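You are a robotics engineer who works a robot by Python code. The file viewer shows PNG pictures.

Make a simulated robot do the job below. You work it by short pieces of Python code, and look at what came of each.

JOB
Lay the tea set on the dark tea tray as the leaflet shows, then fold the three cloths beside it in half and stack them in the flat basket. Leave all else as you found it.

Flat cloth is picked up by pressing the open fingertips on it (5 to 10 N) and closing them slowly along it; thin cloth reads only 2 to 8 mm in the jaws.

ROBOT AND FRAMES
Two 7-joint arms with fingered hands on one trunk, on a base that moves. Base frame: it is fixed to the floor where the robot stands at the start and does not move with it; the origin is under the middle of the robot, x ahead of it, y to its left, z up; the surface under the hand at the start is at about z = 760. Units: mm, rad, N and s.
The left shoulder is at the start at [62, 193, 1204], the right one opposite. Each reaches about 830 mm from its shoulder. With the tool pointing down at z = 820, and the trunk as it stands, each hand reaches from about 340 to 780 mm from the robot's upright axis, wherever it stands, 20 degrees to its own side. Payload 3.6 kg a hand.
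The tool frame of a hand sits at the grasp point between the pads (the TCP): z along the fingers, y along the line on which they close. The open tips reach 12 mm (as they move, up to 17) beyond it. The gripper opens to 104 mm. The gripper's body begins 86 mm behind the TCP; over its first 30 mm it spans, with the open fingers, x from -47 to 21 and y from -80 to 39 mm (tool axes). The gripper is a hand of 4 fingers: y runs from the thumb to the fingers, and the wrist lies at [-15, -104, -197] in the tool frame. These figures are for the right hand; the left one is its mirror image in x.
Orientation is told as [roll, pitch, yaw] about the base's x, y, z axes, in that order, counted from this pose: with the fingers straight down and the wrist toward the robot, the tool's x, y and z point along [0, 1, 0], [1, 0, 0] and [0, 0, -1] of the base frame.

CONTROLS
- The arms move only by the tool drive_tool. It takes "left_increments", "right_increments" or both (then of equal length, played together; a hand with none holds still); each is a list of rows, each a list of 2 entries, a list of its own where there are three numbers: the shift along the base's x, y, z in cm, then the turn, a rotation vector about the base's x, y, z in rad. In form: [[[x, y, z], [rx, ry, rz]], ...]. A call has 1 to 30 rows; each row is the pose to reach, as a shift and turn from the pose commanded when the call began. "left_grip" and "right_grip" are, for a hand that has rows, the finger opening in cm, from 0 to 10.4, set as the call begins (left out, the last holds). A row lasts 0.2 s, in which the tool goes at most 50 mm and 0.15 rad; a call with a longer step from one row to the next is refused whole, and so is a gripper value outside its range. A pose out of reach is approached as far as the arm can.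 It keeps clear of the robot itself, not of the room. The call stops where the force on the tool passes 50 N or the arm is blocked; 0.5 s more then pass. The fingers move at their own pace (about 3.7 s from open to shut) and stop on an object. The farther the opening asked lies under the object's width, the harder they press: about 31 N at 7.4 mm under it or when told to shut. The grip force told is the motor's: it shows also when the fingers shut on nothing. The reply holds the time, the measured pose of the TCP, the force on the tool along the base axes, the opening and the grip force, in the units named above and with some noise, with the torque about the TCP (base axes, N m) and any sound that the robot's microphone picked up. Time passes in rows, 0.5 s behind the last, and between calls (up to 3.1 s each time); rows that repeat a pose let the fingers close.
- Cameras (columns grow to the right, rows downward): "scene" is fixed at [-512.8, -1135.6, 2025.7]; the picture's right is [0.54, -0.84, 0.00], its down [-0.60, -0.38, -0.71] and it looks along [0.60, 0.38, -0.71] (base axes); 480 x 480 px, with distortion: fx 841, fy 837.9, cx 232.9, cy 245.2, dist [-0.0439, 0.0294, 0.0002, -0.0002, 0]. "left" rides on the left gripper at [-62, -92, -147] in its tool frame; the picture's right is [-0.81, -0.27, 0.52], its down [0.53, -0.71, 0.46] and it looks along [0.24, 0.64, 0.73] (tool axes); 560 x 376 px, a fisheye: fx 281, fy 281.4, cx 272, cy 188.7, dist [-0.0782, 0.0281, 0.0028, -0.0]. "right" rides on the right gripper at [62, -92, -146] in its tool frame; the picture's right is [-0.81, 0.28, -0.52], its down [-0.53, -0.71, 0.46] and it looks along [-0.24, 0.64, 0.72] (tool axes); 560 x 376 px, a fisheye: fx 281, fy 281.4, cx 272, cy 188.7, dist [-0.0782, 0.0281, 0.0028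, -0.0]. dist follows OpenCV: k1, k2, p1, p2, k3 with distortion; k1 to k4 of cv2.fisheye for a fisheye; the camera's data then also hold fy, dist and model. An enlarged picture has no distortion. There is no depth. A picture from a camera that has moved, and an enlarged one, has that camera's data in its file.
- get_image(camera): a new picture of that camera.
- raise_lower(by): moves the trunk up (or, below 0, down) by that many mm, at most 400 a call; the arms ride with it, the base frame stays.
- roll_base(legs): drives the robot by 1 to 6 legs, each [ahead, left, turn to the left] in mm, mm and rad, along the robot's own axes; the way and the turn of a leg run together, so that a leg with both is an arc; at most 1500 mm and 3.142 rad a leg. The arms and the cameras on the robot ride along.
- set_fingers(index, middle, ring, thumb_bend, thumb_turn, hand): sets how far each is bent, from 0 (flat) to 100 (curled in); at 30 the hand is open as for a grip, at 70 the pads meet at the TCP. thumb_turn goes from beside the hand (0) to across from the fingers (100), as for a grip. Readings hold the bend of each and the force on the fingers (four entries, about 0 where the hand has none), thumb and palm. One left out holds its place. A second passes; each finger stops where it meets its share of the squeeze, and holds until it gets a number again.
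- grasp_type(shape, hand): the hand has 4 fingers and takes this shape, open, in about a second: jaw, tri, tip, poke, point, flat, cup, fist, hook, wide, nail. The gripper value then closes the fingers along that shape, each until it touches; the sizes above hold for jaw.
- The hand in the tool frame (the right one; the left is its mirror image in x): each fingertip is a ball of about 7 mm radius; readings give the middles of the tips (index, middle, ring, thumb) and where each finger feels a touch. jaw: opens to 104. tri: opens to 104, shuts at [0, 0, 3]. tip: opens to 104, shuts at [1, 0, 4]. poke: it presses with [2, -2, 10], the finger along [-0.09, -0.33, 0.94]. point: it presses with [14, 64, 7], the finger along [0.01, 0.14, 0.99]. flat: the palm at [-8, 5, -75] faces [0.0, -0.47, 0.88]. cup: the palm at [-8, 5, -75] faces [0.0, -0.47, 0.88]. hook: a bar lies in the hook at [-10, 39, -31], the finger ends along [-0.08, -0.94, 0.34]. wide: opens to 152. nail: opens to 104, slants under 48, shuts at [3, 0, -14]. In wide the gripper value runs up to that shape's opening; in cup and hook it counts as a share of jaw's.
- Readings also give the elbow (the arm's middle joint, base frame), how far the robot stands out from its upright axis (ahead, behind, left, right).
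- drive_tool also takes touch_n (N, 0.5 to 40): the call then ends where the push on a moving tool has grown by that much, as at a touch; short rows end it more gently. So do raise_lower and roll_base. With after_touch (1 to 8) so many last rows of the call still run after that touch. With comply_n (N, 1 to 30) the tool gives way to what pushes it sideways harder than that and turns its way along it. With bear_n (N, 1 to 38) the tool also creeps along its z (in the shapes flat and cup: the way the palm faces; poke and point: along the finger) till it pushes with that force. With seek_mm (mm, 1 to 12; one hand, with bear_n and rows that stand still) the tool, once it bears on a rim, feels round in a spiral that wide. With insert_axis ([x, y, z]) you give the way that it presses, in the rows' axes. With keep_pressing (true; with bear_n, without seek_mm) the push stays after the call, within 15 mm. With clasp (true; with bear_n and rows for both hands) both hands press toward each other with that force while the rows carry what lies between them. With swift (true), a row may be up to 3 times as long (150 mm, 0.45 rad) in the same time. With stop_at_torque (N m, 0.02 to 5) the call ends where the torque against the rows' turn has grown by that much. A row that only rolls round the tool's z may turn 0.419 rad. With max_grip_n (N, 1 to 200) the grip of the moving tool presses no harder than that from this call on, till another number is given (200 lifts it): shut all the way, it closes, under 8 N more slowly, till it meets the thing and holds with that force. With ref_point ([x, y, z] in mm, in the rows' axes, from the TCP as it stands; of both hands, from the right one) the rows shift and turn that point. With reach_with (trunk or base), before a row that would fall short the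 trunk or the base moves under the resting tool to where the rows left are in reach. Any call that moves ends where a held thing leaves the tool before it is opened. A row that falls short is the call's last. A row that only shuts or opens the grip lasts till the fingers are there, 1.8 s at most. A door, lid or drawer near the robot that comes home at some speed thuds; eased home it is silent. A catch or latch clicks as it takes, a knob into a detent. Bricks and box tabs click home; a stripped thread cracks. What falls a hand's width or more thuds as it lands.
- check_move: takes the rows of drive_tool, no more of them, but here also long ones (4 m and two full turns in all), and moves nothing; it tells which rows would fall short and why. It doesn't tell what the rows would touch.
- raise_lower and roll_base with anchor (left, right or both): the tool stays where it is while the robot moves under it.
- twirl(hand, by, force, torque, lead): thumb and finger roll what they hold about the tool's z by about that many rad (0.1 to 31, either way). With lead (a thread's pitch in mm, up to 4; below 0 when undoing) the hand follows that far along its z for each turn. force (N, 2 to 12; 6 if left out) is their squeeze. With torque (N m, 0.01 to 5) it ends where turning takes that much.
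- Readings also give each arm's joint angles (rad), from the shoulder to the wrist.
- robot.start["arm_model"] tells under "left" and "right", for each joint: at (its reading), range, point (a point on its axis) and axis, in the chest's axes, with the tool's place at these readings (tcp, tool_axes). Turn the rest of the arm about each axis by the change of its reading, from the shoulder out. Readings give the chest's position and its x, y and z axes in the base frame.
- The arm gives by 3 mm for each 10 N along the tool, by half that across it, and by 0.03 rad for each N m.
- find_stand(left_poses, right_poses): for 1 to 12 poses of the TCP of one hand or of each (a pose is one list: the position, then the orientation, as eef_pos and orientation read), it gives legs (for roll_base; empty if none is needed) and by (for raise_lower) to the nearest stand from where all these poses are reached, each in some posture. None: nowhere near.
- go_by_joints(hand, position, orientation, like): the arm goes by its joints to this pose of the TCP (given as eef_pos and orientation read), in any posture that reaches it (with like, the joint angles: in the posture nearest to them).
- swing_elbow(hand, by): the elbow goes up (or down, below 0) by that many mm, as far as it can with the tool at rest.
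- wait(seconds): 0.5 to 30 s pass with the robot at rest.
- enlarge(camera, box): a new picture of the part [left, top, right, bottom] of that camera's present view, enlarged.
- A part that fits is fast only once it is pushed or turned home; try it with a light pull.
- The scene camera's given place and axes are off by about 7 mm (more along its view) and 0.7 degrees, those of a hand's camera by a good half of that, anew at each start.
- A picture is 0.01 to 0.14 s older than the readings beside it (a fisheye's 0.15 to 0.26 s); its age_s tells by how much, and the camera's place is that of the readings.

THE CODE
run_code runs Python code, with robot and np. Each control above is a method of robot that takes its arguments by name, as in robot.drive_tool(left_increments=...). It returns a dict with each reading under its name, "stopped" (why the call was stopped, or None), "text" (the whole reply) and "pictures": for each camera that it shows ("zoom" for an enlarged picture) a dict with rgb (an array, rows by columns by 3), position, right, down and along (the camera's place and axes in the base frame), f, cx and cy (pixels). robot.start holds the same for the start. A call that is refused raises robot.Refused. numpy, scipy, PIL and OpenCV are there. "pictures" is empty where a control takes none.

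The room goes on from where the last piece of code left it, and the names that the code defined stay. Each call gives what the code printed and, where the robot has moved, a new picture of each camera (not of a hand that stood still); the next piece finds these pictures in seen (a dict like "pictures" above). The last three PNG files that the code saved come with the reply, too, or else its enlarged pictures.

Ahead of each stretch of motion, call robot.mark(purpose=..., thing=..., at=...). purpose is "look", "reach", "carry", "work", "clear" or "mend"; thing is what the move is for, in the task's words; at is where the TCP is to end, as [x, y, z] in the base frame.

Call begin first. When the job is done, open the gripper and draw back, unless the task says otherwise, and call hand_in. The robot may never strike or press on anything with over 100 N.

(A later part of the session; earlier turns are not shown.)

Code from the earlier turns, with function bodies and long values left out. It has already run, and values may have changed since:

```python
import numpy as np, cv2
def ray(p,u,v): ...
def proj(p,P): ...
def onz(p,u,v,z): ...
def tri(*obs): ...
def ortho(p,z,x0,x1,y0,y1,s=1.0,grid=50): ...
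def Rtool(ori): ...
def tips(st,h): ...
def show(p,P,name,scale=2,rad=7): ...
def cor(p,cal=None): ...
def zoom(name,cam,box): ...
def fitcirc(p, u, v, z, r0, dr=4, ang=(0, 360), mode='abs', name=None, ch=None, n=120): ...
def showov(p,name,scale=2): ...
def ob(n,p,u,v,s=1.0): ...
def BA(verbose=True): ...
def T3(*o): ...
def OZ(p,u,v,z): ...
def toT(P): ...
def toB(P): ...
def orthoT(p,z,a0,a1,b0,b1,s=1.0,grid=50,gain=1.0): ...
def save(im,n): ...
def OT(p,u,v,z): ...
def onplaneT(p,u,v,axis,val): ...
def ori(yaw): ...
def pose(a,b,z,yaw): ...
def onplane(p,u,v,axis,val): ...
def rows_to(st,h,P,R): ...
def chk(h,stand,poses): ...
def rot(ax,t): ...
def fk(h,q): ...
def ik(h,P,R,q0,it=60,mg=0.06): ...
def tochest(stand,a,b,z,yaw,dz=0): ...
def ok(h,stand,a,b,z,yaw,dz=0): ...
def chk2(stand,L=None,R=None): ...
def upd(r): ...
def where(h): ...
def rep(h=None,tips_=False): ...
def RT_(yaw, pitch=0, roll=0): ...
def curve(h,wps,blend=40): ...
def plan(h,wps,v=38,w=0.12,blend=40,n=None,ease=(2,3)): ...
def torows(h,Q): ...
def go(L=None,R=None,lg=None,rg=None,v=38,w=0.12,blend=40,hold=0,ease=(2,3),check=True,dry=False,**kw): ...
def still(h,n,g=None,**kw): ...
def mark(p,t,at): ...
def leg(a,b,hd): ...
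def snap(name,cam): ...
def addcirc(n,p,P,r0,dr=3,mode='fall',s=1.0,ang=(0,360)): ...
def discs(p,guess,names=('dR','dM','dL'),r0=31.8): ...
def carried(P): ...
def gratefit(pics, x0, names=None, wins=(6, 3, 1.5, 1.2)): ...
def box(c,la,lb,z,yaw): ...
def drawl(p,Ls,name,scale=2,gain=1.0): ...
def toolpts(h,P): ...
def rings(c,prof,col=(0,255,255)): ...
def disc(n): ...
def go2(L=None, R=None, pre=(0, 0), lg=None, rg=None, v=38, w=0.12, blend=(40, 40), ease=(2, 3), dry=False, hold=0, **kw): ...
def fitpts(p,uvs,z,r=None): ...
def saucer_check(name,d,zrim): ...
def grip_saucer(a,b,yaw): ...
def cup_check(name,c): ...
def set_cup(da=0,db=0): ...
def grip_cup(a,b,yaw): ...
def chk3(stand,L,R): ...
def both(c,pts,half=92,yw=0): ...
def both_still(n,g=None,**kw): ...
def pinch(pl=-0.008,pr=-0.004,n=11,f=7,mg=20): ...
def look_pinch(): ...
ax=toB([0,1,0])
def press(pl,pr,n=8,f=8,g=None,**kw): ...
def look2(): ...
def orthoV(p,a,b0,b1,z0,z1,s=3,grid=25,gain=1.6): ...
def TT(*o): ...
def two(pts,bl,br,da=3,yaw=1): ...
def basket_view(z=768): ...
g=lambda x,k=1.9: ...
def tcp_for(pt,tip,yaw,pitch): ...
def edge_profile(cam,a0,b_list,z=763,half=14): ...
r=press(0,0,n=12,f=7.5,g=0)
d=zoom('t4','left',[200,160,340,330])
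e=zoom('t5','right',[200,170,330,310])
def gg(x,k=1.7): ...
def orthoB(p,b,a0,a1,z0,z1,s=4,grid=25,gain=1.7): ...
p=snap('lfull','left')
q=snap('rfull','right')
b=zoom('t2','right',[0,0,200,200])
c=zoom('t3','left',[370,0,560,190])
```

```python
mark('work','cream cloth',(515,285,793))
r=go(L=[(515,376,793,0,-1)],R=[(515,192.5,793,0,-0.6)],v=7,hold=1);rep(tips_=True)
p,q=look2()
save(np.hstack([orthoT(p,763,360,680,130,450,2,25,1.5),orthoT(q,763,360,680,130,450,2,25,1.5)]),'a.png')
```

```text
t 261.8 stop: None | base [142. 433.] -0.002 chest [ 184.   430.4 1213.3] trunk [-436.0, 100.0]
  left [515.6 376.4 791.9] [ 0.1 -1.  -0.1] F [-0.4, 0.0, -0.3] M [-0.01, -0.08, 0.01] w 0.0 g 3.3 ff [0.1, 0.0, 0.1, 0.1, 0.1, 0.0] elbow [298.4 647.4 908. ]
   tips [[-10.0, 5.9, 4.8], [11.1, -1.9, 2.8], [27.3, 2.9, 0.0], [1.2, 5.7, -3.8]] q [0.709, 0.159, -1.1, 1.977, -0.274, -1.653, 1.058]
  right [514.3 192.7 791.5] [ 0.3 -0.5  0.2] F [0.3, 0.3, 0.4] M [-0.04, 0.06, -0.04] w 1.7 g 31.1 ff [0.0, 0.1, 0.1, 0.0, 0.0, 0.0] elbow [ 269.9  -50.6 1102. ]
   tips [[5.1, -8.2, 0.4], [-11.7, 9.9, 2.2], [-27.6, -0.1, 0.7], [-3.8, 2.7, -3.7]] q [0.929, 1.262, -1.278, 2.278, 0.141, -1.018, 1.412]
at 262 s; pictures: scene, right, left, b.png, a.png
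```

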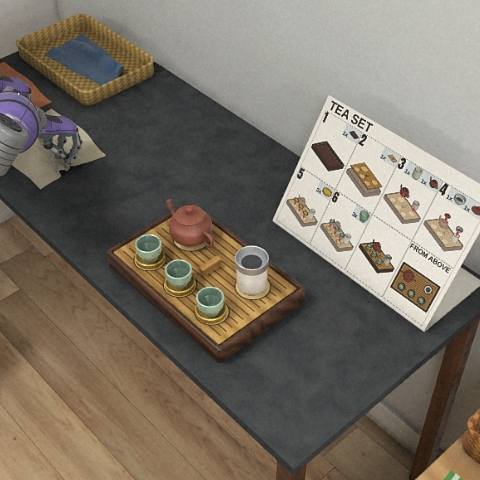

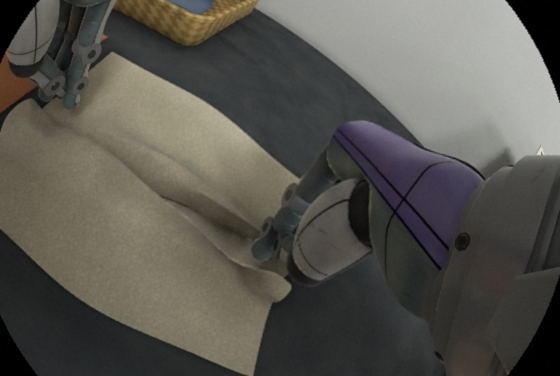

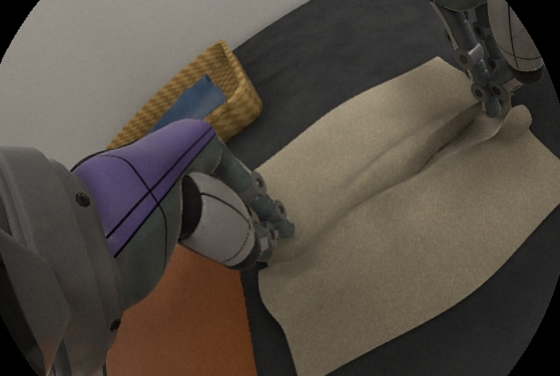

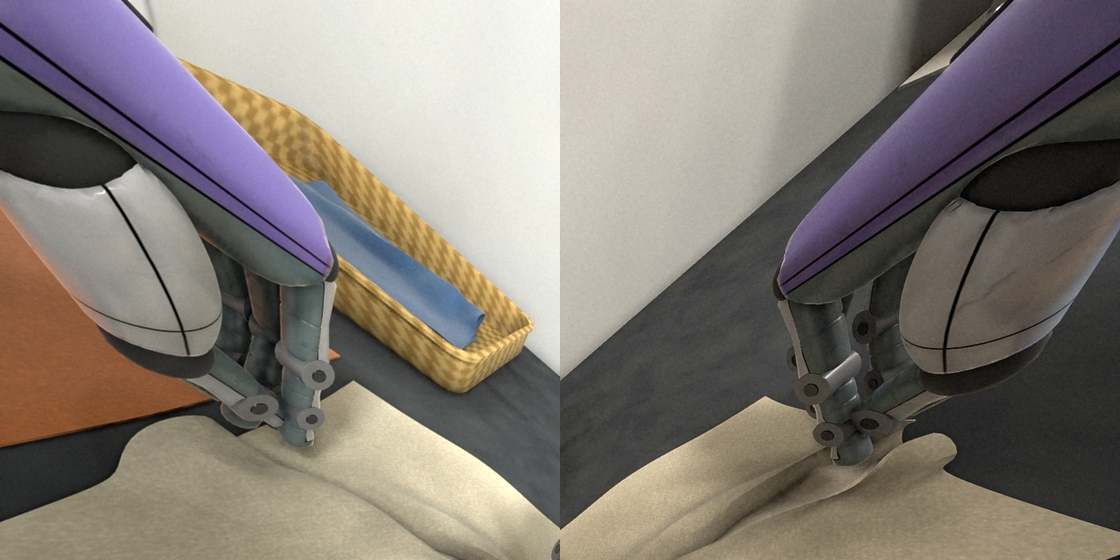

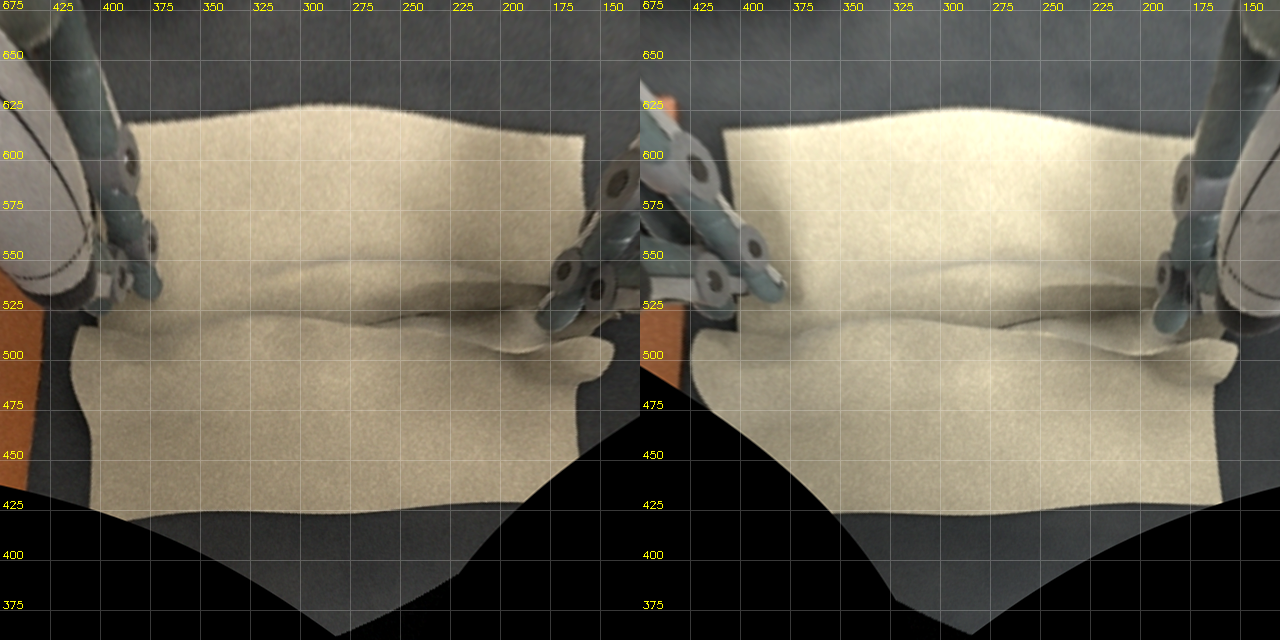

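```python
b=zoom('t2','right',[0,70,94,164]);c=zoom('t3','left',[466,70,560,164]);d=zoom('t4','left',[230,240,324,334]);e=zoom('t5','right',[230,230,324,324])
save(np.vstack([np.hstack([gg(b),gg(c,2)]),np.hstack([gg(d,2.2),gg(e)])]),'a.png')
b2=zoom('t6','right',[0,0,200,200]);c2=zoom('t7','left',[370,0,560,190])
save(np.vstack([orthoB(b2,405,400,640,745,820),orthoB(p,405,400,640,745,820),orthoB(c2,162,400,640,745,820),orthoB(q,162,400,640,745,820)]),'b.png')
```

```text
at 262 s; pictures: a.png, b.png
```

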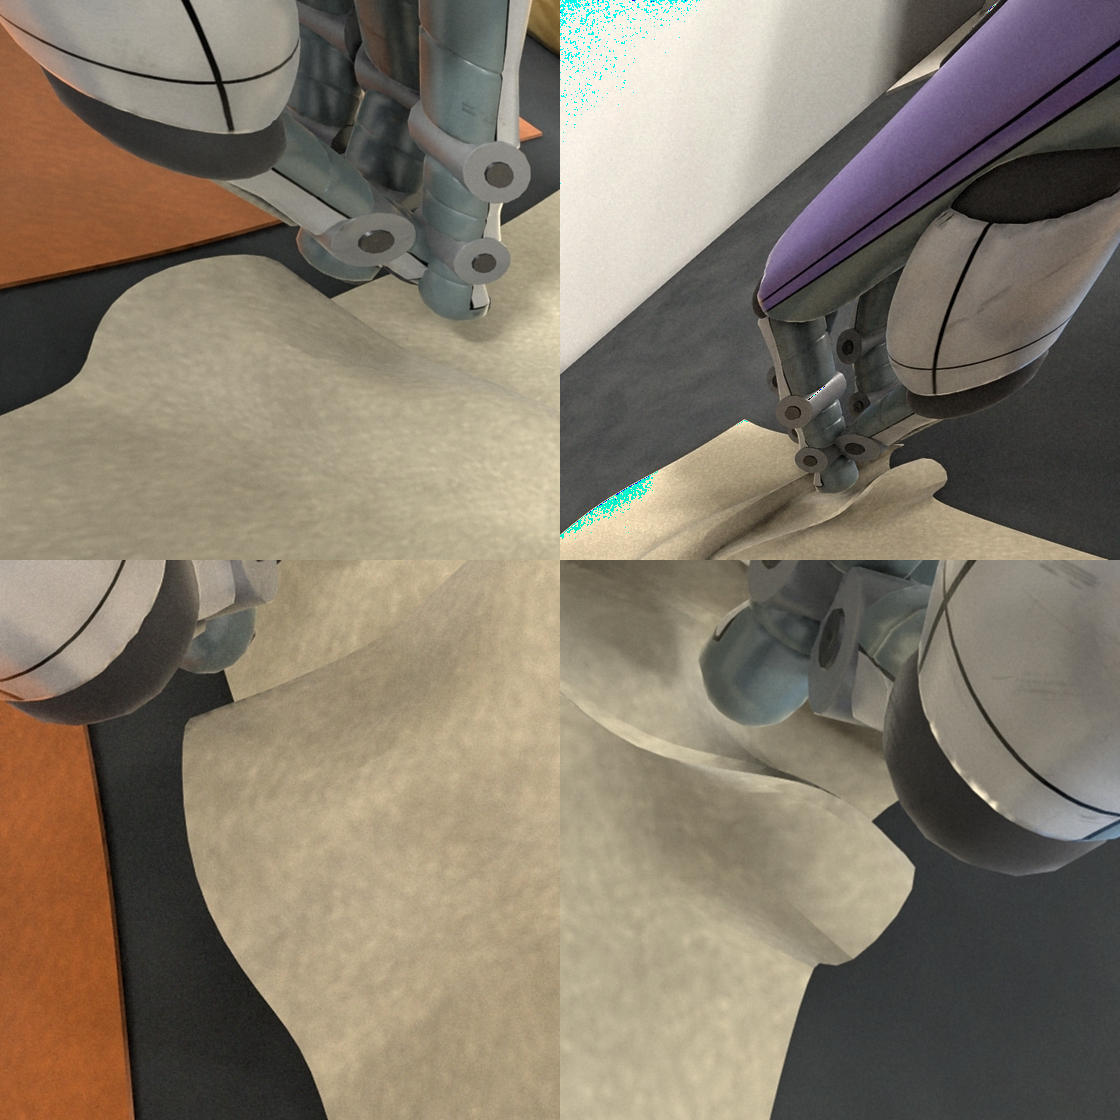

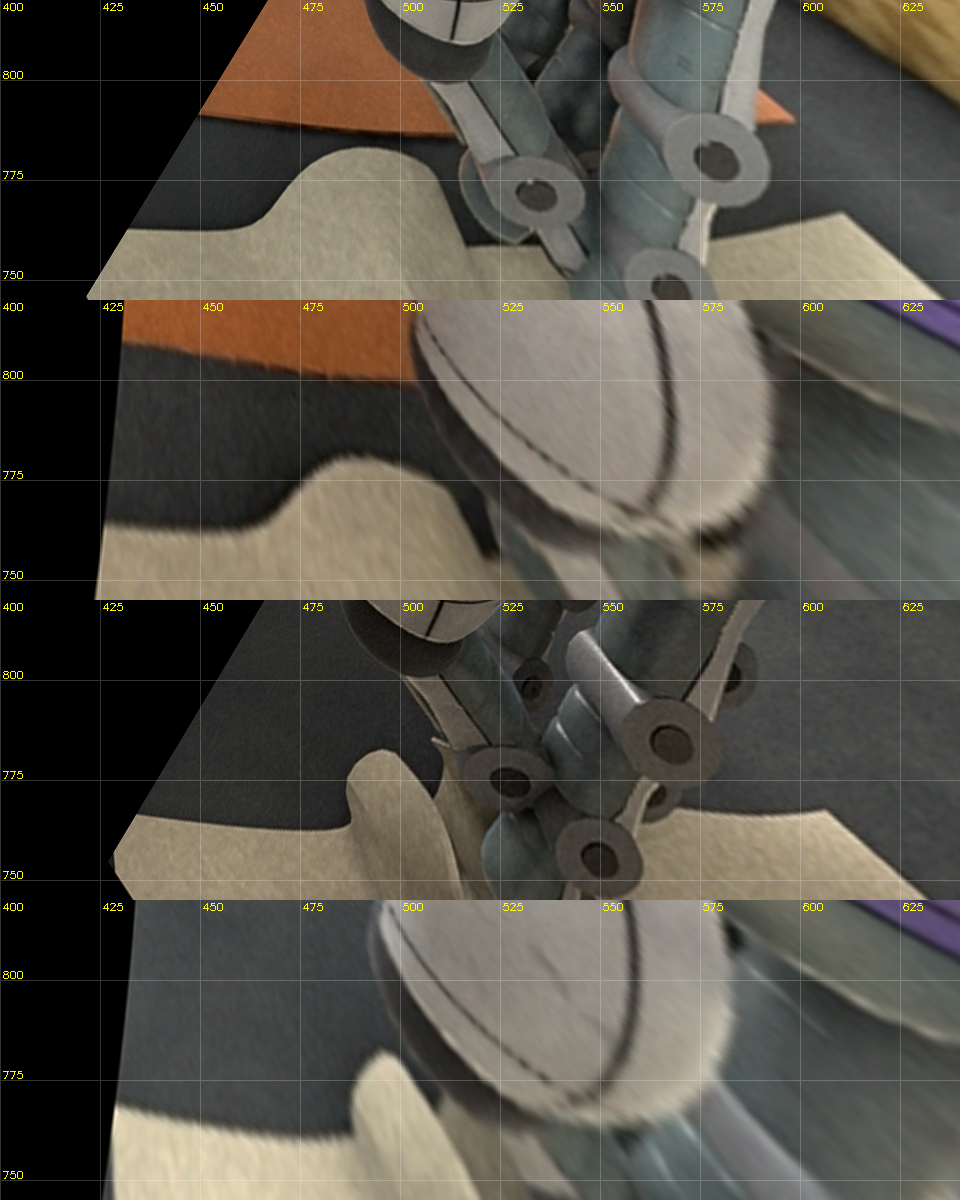

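```python
def gg(x,k=1.7): return np.clip(x['rgb'].astype(float)*k,0,255).astype(np.uint8)
mark('mend','cream cloth',(615,372,773))
r=go(L=[(556,372,793,0,0),(560,372,779,0,0)],v=16,blend=12);rep('left')
r=go(L=[(560,372,770,0,0)],v=3,ease=(1,1),touch_n=3);rep('left')
```

```text
t 263.4 stop: None | base [142. 433.] -0.002 chest [ 184.   430.4 1213.3] trunk [-436.0, 100.0]
  left [560.  371.2 778.7] [ 0.1 -0.1 -0.1] F [-0.2, 0.2, -0.2] M [-0.03, -0.04, 0.0] w 0.0 g 3.0 ff [0.0, 0.1, 0.1, 0.0, 0.0, 0.1] elbow [319.7 634.7 915. ]
t 264.8 stop: stopped in row 4 (left hand): the force on the tool changed by as much as was asked; the commanded pose now lies on the row's line, as far along as the tool got | base [141.9 433. ] -0.002 chest [ 183.5  430.5 1213.4] trunk [-436.0, 100.0]
  left [559.5 372.9 773.8] [0.  0.1 0.1] F [-1.2, 1.4, 2.0] M [0.0, -0.08, 0.02] w 0.0 g 31.1 ff [0.0, 0.1, 0.0, 0.0, 0.0, 0.0] elbow [320.8 638.1 916. ]
at 265 s; pictures: scene, left
```

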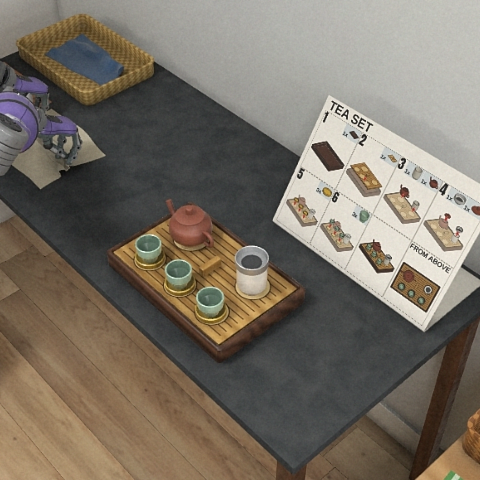

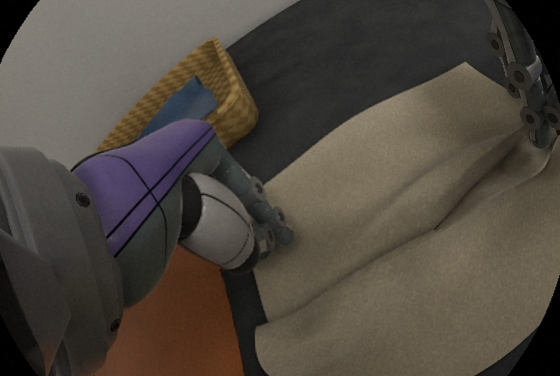

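```python
r=go(L=[(616,373,773.2,0,0)],R=[(552,192.7,812,0,0)],v=9,hold=1);rep()
p,q=look2()
save(np.hstack([orthoT(p,763,390,710,130,450,2,25,1.5),orthoT(q,763,390,710,130,450,2,25,1.5)]),'a.png')
```

```text
t 267.0 stop: None | base [142. 433.] -0.002 chest [ 183.6  430.4 1213.4] trunk [-436.0, 100.0]
  left [615.6 372.4 773.2] [-0.1  0.1  0.2] F [-1.9, 0.2, 2.3] M [-0.01, -0.03, 0.02] w 0.0 g 30.1 ff [0.0, 0.0, 0.0, 0.0, 0.0, 0.0] elbow [349.9 623.4 929. ]
  right [552.4 192.5 812.4] [-0.1 -0.2  0.2] F [0.1, 0.2, 0.5] M [-0.03, 0.06, -0.02] w 1.7 g 30.8 ff [0.0, 0.0, 0.0, 0.1, 0.0, 0.0] elbow [ 286.9  -44.8 1100. ]
at 268 s; pictures: scene, right, left, b.png, a.png
```

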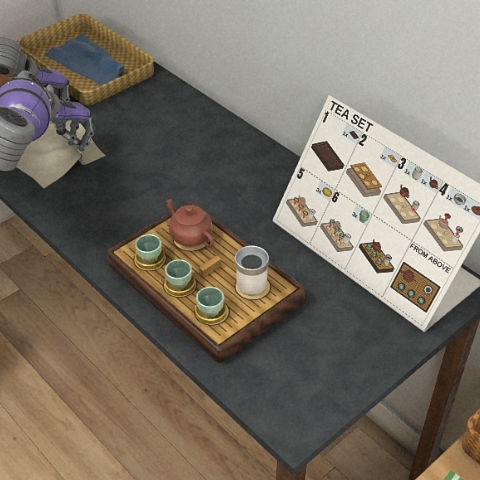

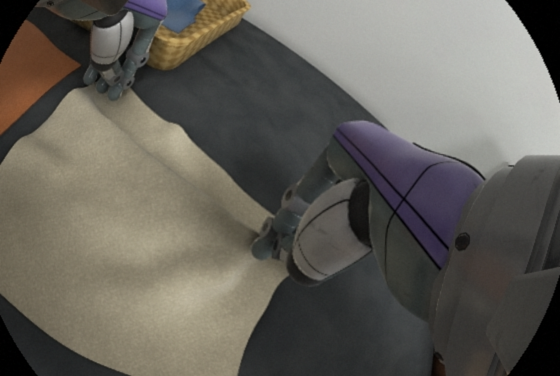

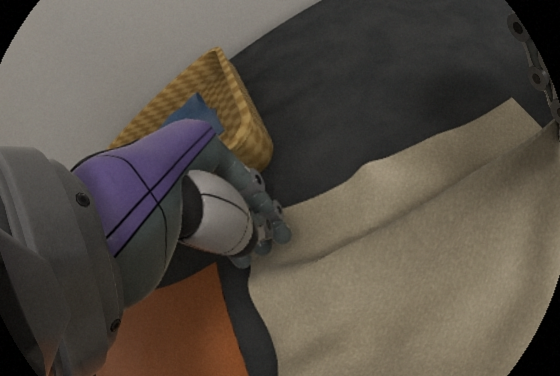

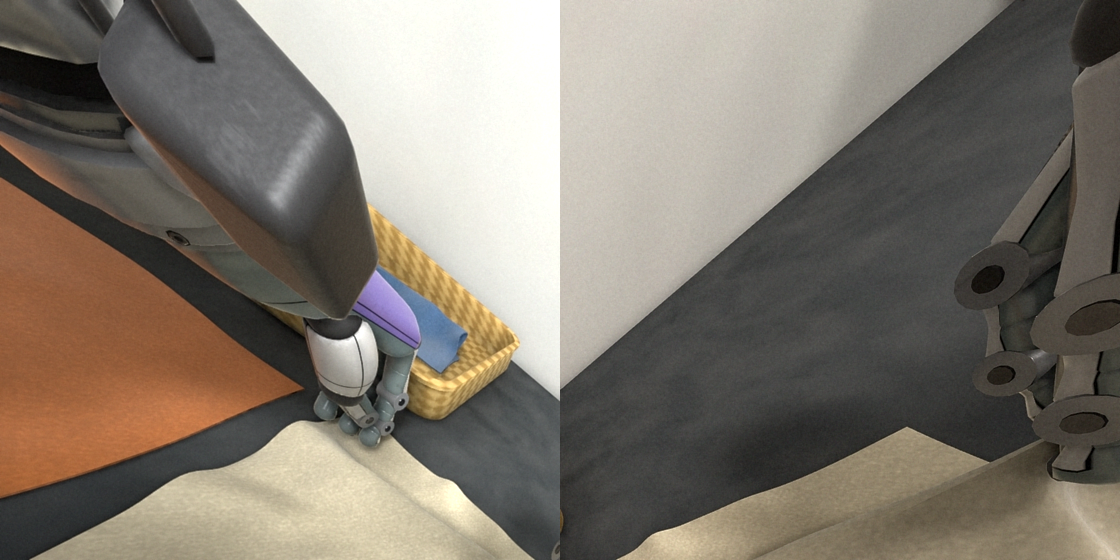

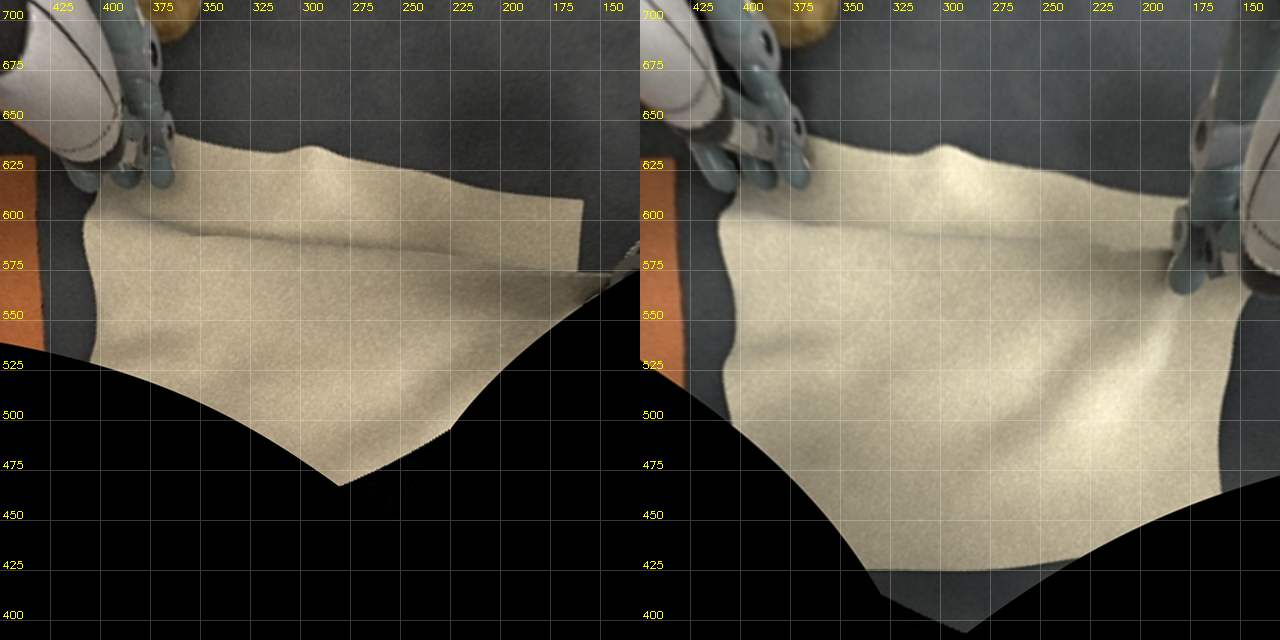

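```python
b2=zoom('t6','right',[0,40,170,210]);d=zoom('t4','left',[200,230,340,370]);s=zoom('sc','scene',[0,100,120,200])
save(np.vstack([orthoB(b2,404,420,660,745,810),orthoB(p,404,420,660,745,810),orthoB(q,404,420,660,745,810),orthoB(q,163,420,660,745,810)]),'b.png')
save(np.hstack([gg(b2,1.4),orthoT(s,763,390,670,130,450,2,25,1.5)]),'a.png')
```

```text
at 270 s; pictures: b.png, a.png
```

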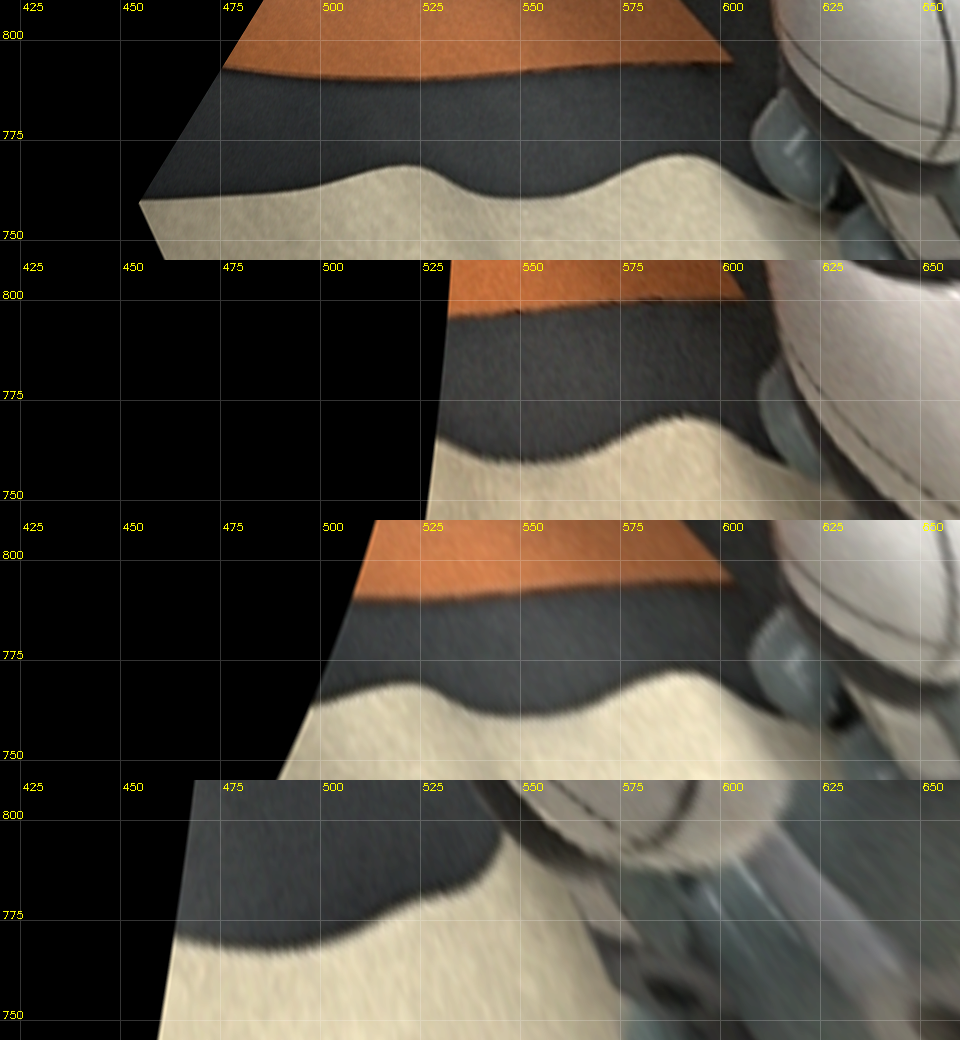

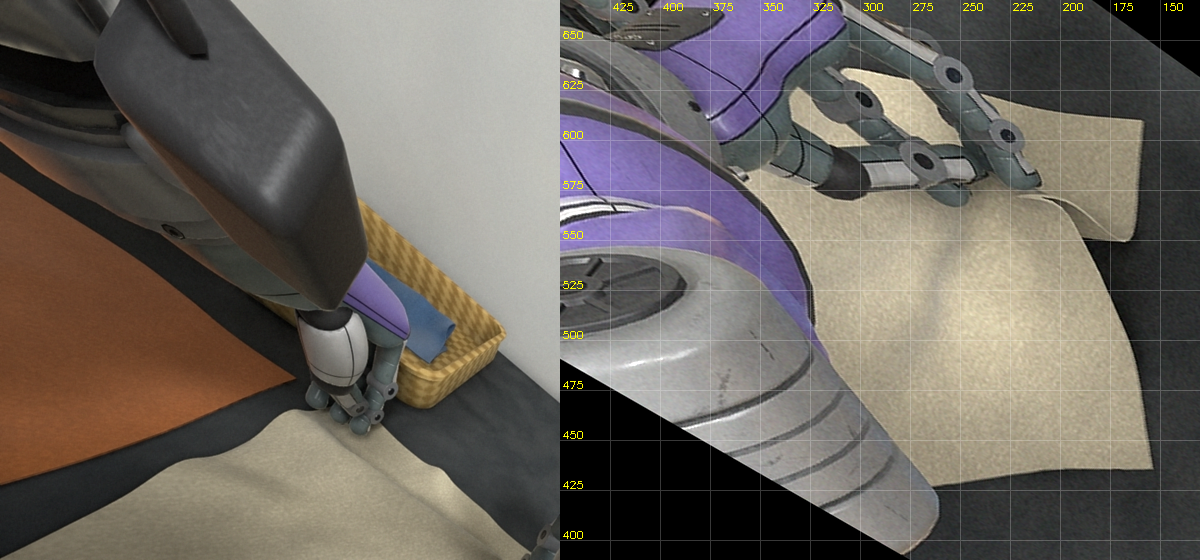

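```python
mark('mend','cream cloth',(542,370,792))
r=go2(L=[(613,372,796,0,0),(542,370,796,0,-1.5)],R=[(526,192.7,836,0,0)],lg=90,v=14,blend=(14,10),hold=1);rep()
p,q=look2()
save(np.hstack([orthoT(p,763,380,700,130,450,2,25,1.5),orthoT(q,763,380,700,130,450,2,25,1.5)]),'a.png')
```

```text
t 272.1 stop: None | base [142. 433.] -0.002 chest [ 184.   430.4 1213. ] trunk [-436.0, 100.0]
  left [542.9 370.1 795.7] [ 0.2 -1.4  0.1] F [-0.6, 0.2, -0.1] M [-0.02, -0.09, 0.01] w 88.2 g 0.0 ff [0.0, 0.1, 0.0, 0.0, 0.0, 0.1] elbow [314.  636.2 913. ]
  right [526.2 192.3 835.4] [ 0.2  0.1 -0.3] F [0.2, 0.2, 0.2] M [-0.03, 0.04, -0.03] w 1.7 g 31.5 ff [0.0, 0.0, 0.1, 0.0, 0.1, 0.0] elbow [ 272.2  -55.2 1119. ]
at 272 s; pictures: scene, right, left, b.png, a.png
```

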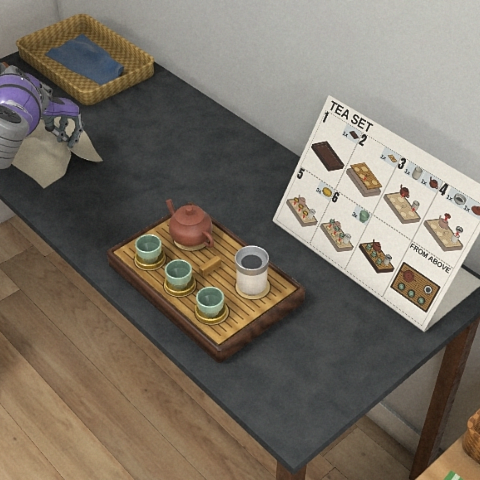

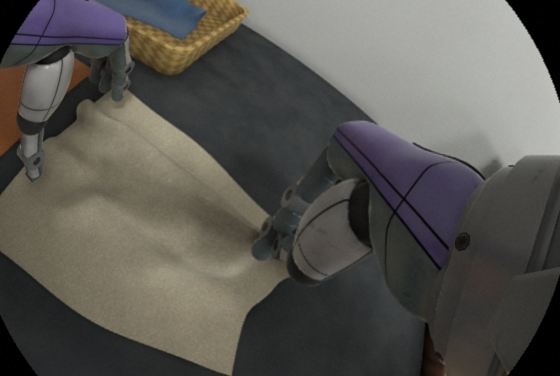

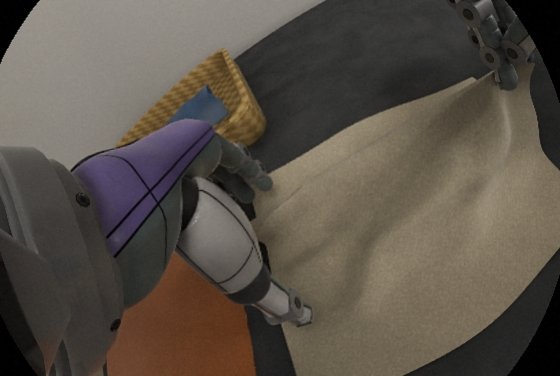

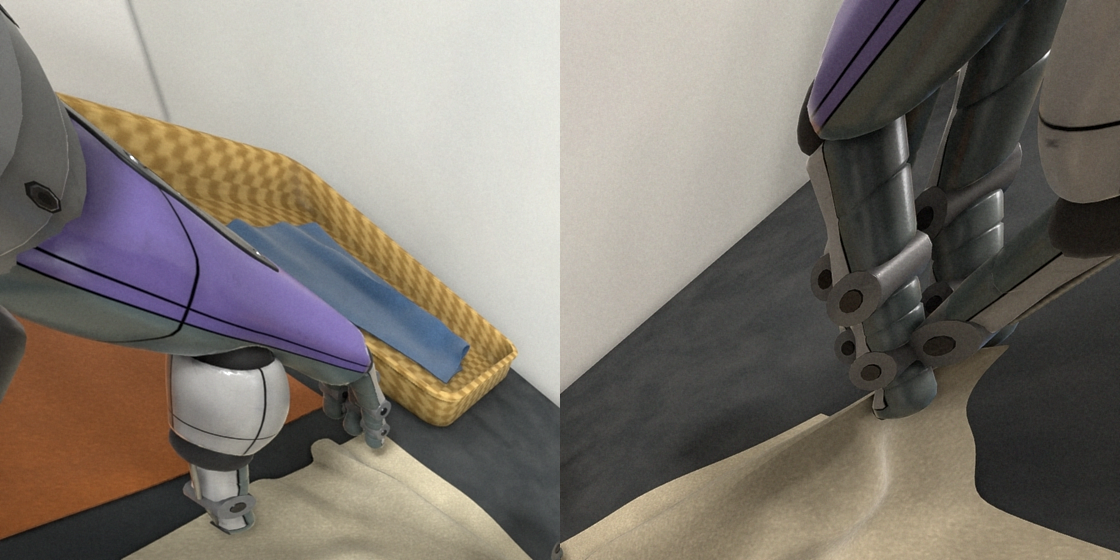

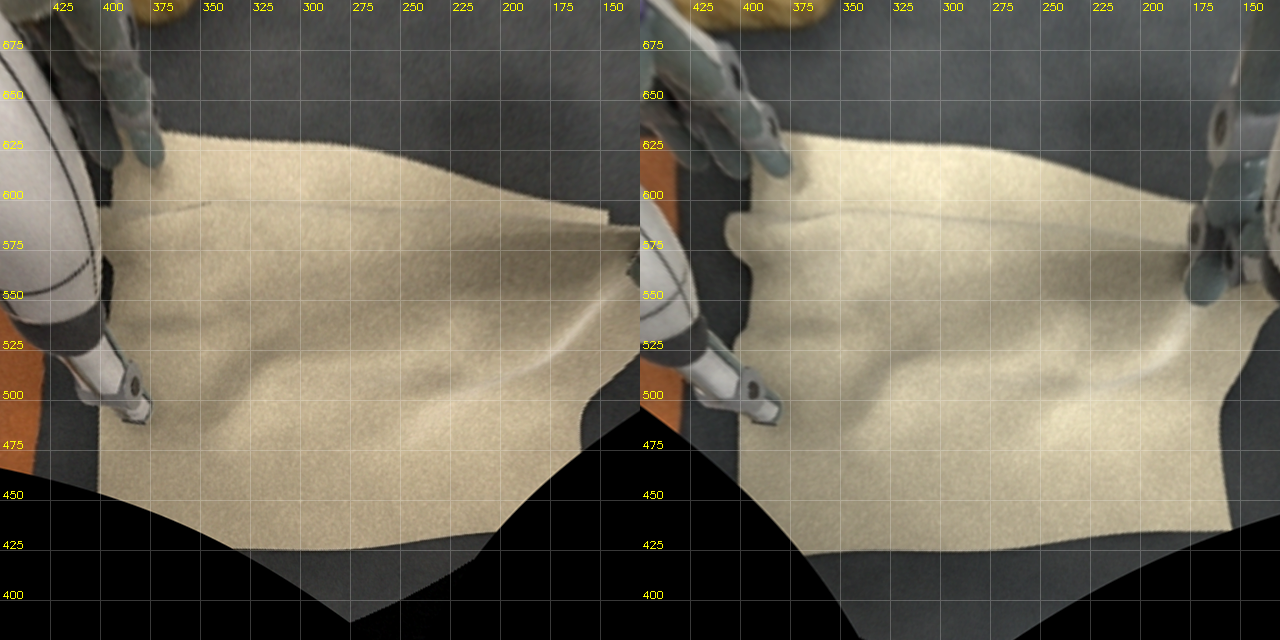

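```python
mark('reach','cream cloth',(541,380,772))
r=go(L=[(541,380,786,0,-2.3)],lg=50,v=4,hold=3,ease=(1,1));rep('left',True)
r=go(L=[(541,380,769,0,-2.3)],v=4,ease=(1,1),touch_n=4);rep('left',True)
def pressL(pl,n=8,f=8,g=None,h='left',**kw):
    a={h+'_increments':[[[0,0,0],[float(x) for x in ax*pl]]]*n}
    if g is not None: a[h+'_grip']=g/10
    r=upd(robot.drive_tool(**a,bear_n=f,**kw));rep(h,True);return r
def lookL(a0=440,a1=660,b=399):
    b2=zoom('t6','right',[0,70,170,240]);p=snap('lfull','left');q=snap('rfull','right')
    save(np.vstack([np.hstack([gg(b2,1.4),cv2.resize(orthoT(q,763,400,680,220,440,2,25,1.5),(440,560))]),cv2.resize(orthoB(b2,b,a0,a1,745,810),(1000,295))]),'a.png')
lookL()
```

```text
t 273.7 stop: None | base [142. 433.] -0.002 chest [ 184.   430.4 1213. ] trunk [-436.0, 100.0]
  left [540.3 379.7 785.8] [-0.2 -2.4  0.1] F [0.0, -0.3, 0.2] M [0.05, 0.0, 0.03] w 50.2 g 0.1 ff [0.1, 0.1, 0.0, 0.0, 0.0, 0.0] elbow [305.4 648.3 910. ]
   tips [[-5.8, 32.4, 3.7], [10.7, 31.8, 4.4], [26.2, 32.9, -0.2], [-0.6, -33.0, 4.2]] q [0.731, 0.162, -1.068, 1.918, -0.264, -1.581, 1.051]
t 275.2 stop: stopped in row 5 (left hand): the force on the tool changed by as much as was asked; the commanded pose now lies on the row's line, as far along as the tool got | base [142. 433.] -0.002 chest [ 183.7  430.5 1213.7] trunk [-436.0, 100.0]
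  left [540.8 379.6 774.2] [-0.2 -2.3  0.1] F [-0.3, -0.1, 0.6] M [0.02, -0.08, 0.03] w 49.9 g 0.0 ff [0.0, 0.1, 0.0, 0.1, 0.0, 0.0] elbow [305.6 651.5 911. ]
   tips [[-5.8, 32.4, 3.7], [10.7, 31.8, 4.4], [26.2, 32.9, -0.2], [-0.6, -33.0, 4.2]] q [0.733, 0.171, -1.084, 1.883, -0.262, -1.546, 1.079]
at 275 s; pictures: scene, left, a.png
```

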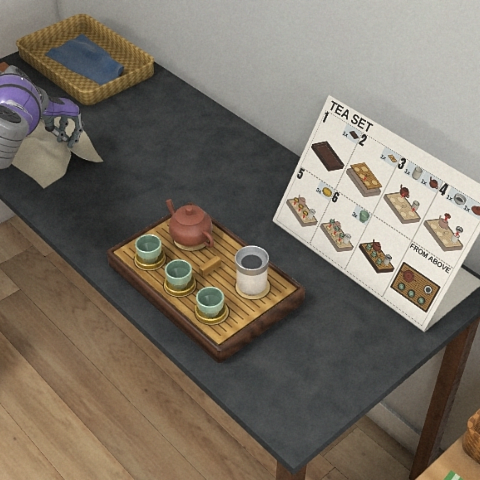

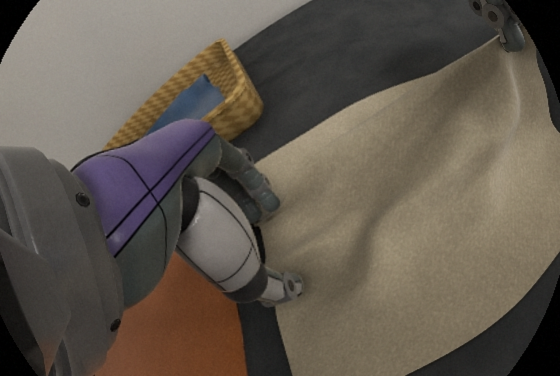

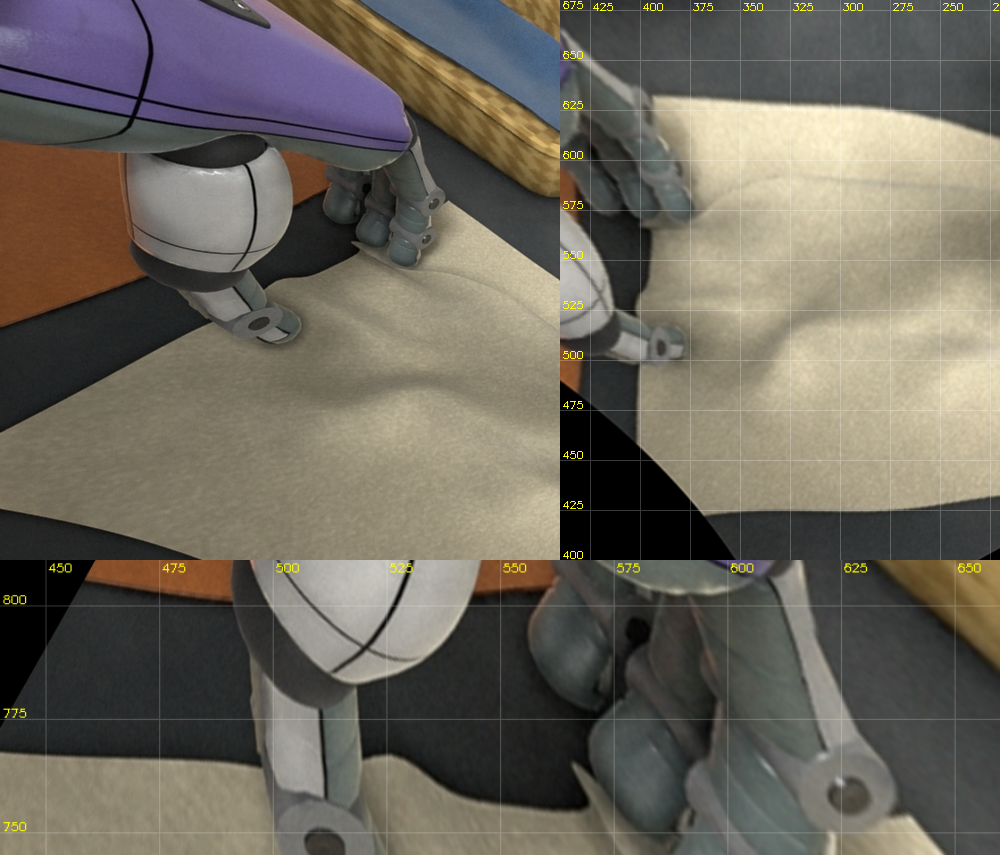

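```python
mark('mend','cream cloth',(527,380,773))
r=go(L=[(541,380,793,0,-2.3)],v=10,ease=(1,1))
r=go(L=[(527,380,791,0,-2.0),(527,380,779,0,-2.0)],lg=33,v=6,blend=6,ease=(1,2));rep('left',True)
r=go(L=[(527,380,770,0,-2.0)],v=3,ease=(1,1),touch_n=4);rep('left',True)
lookL()
```

```text
t 278.0 stop: None | base [142. 433.] -0.002 chest [ 183.9  430.5 1213.7] trunk [-436.0, 100.0]
  left [527.3 380.1 778.9] [ 0.2 -2.  -0.5] F [-0.2, 0.1, 0.0] M [-0.01, -0.04, 0.01] w 32.5 g 0.1 ff [0.1, 0.0, 0.0, 0.0, 0.0, 0.1] elbow [299.  652.7 909. ]
   tips [[-5.1, 24.2, 4.1], [11.0, 23.2, 4.4], [27.2, 23.9, 1.2], [0.2, -24.6, 3.1]] q [0.709, 0.175, -1.093, 1.929, -0.278, -1.581, 1.065]
t 279.4 stop: stopped in row 4 (left hand): the force on the tool changed by as much as was asked; the commanded pose now lies on the row's line, as far along as the tool got | base [142. 433.] -0.002 chest [ 183.7  430.6 1213.7] trunk [-436.0, 100.0]
  left [526.9 379.6 774.4] [ 0.2 -2.1  0.2] F [-0.4, 0.4, 1.5] M [0.0, -0.07, 0.02] w 33.3 g 0.1 ff [0.0, 0.0, 0.0, 0.1, 0.1, 0.0] elbow [296.4 650.9 908. ]
   tips [[-5.1, 24.2, 4.1], [11.0, 23.2, 4.4], [27.2, 23.9, 1.2], [0.2, -24.6, 3.1]] q [0.702, 0.171, -1.093, 1.915, -0.29, -1.571, 1.075]
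at 279 s; pictures: scene, left, a.png
```

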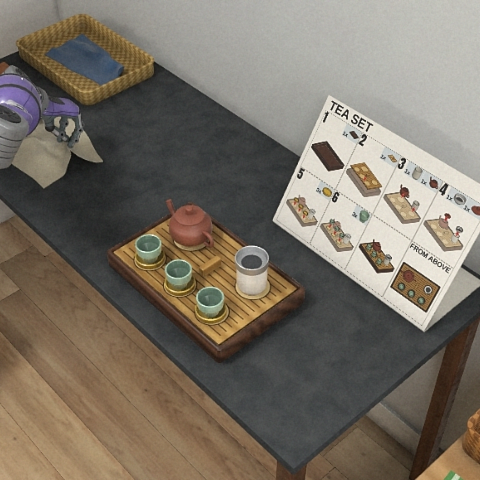

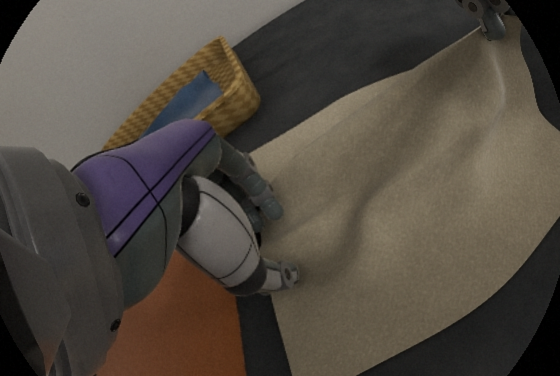

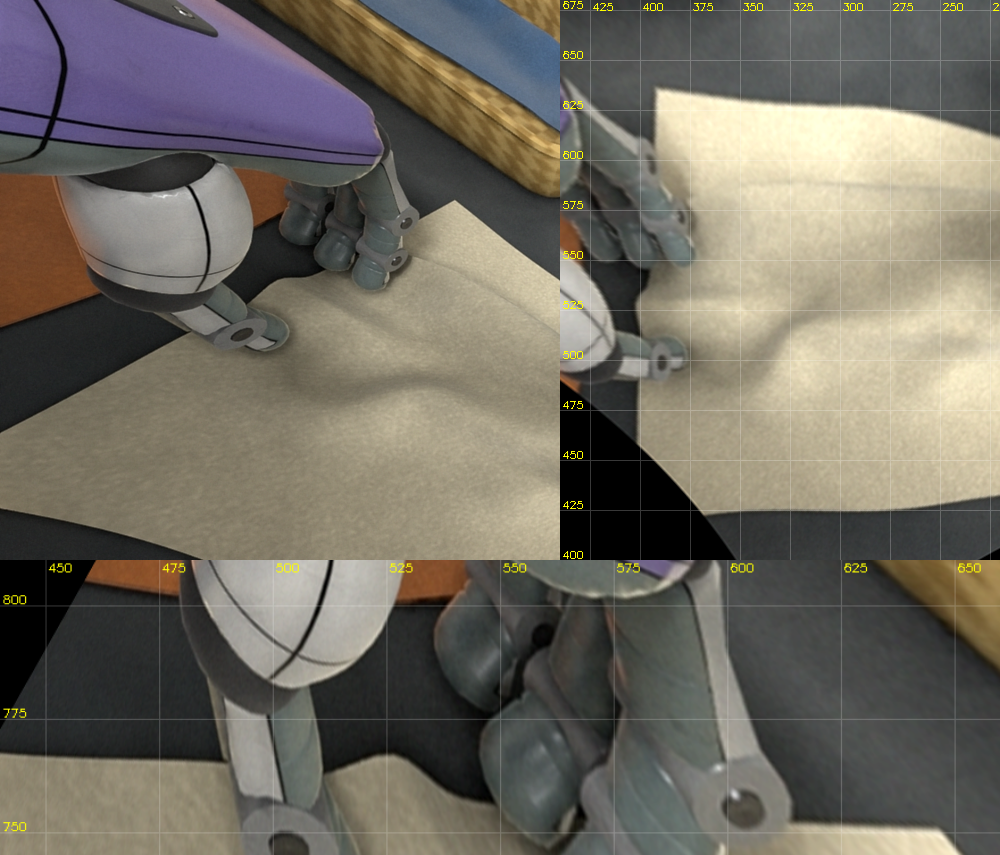

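```python
mark('work','cream cloth',(527,380,773))
r=pressL(0,n=4,f=7)
r=pressL(0,n=8,f=7,g=0)
lookL()
```

```text
t 280.6 stop: None | base [142. 433.] -0.002 chest [ 183.5  430.5 1213.7] trunk [-436.0, 100.0]
  left [527.2 379.7 773.5] [ 0.1 -2.   0.1] F [-1.2, 0.0, 6.7] M [0.09, 0.1, 0.04] w 34.5 g 0.1 ff [0.0, 0.0, 0.1, 0.0, 0.0, 0.0] elbow [296.4 650.9 908. ]
   tips [[-5.1, 24.2, 4.1], [10.9, 25.2, 3.5], [27.2, 23.9, 1.2], [-0.2, -24.5, 2.8]] q [0.7, 0.171, -1.091, 1.911, -0.288, -1.567, 1.073]
t 284.2 stop: None | base [142. 433.] -0.002 chest [ 183.4  430.5 1213.7] trunk [-436.0, 100.0]
  left [526.8 378.9 772.1] [-0.1 -2.1  0.1] F [-2.2, 0.5, 6.9] M [0.0, 0.01, 0.04] w 0.0 g 30.7 ff [0.0, 0.0, 0.0, 0.0, 0.0, 0.1] elbow [295.4 650.7 908. ]
   tips [[-6.6, 1.3, 3.7], [11.3, -2.5, 2.2], [27.1, 0.5, -1.1], [0.4, -10.8, 0.7]] q [0.696, 0.171, -1.091, 1.909, -0.291, -1.559, 1.077]
at 284 s; pictures: scene, left, a.png
```

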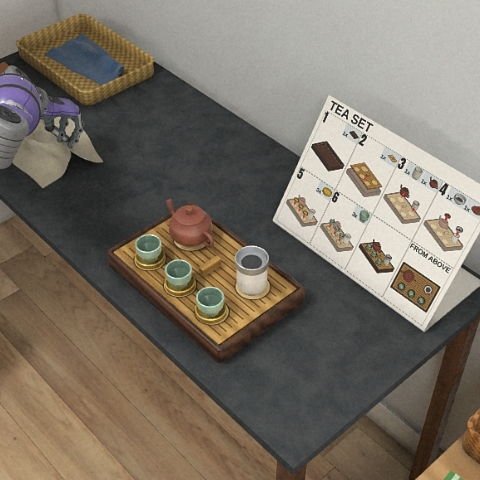

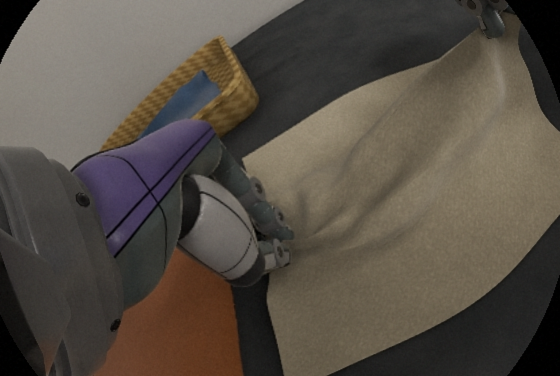

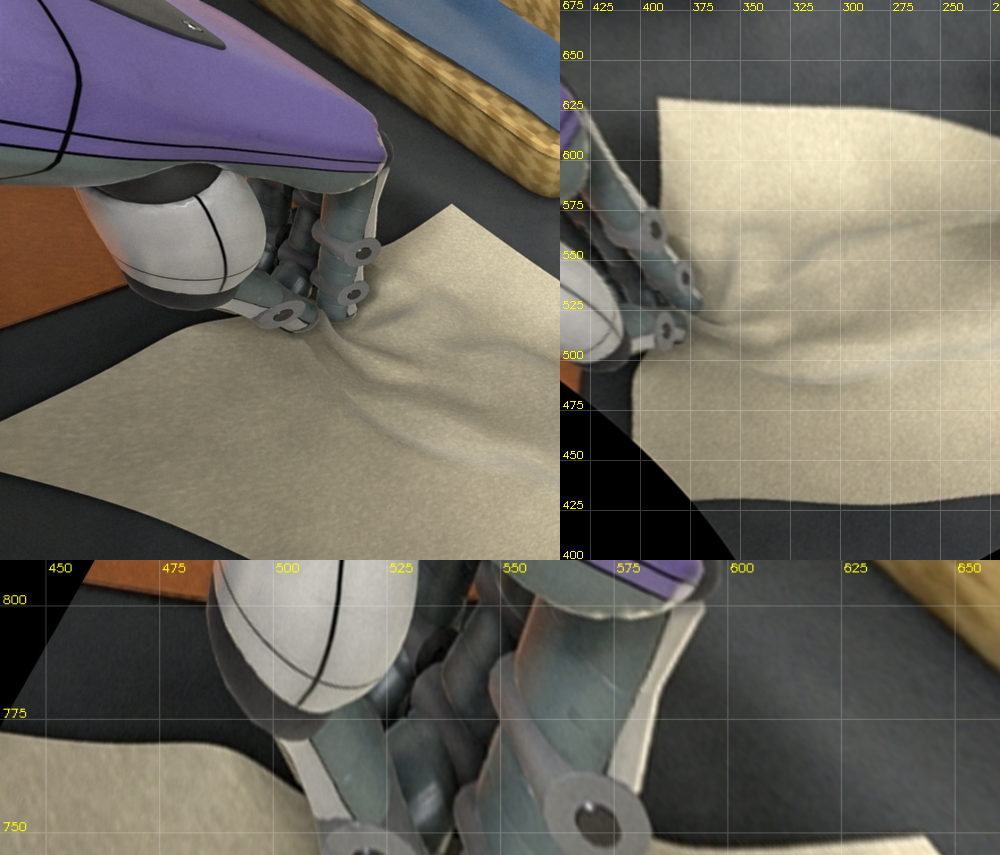

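```python
mark('work','cream cloth',(520,384,836))
r=go(L=[(526,380,790,0,-1.5),(520,384,836,0,0)],v=9,blend=10,hold=1);rep(tips_=True)
p,q=look2()
save(np.hstack([orthoT(p,763,380,700,130,450,2,25,1.5),orthoT(q,763,380,700,130,450,2,25,1.5)]),'a.png')
```

```text
t 286.7 stop: None | base [142. 433.] -0.002 chest [ 183.8  430.4 1213.8] trunk [-436.0, 100.0]
  left [520.5 384.8 833.2] [0.4 0.  0.1] F [-0.3, -0.5, 0.0] M [0.05, -0.04, 0.04] w 0.0 g 31.4 ff [0.1, 0.0, 0.1, 0.0, 0.1, 0.0] elbow [312.4 642.  913. ]
   tips [[-6.6, 1.3, 3.7], [11.3, -2.5, 2.2], [27.1, 0.5, -1.1], [0.1, -10.1, 1.2]] q [0.752, 0.14, -1.045, 2.072, -0.222, -1.784, 0.984]
  right [526.4 192.3 835.4] [ 0.2  0.1 -0.3] F [0.2, -0.3, 0.5] M [0.03, 0.07, 0.01] w 1.7 g 30.8 ff [0.0, 0.0, 0.1, 0.0, 0.1, 0.0] elbow [ 272.2  -55.2 1119. ]
   tips [[4.9, -9.7, -0.4], [-11.7, 9.9, 2.2], [-27.6, -0.1, 0.7], [-3.8, 2.7, -3.7]] q [1.009, 1.3, -1.211, 2.351, 0.316, -1.086, 1.332]
at 287 s; pictures: scene, left, b.png, a.png
```

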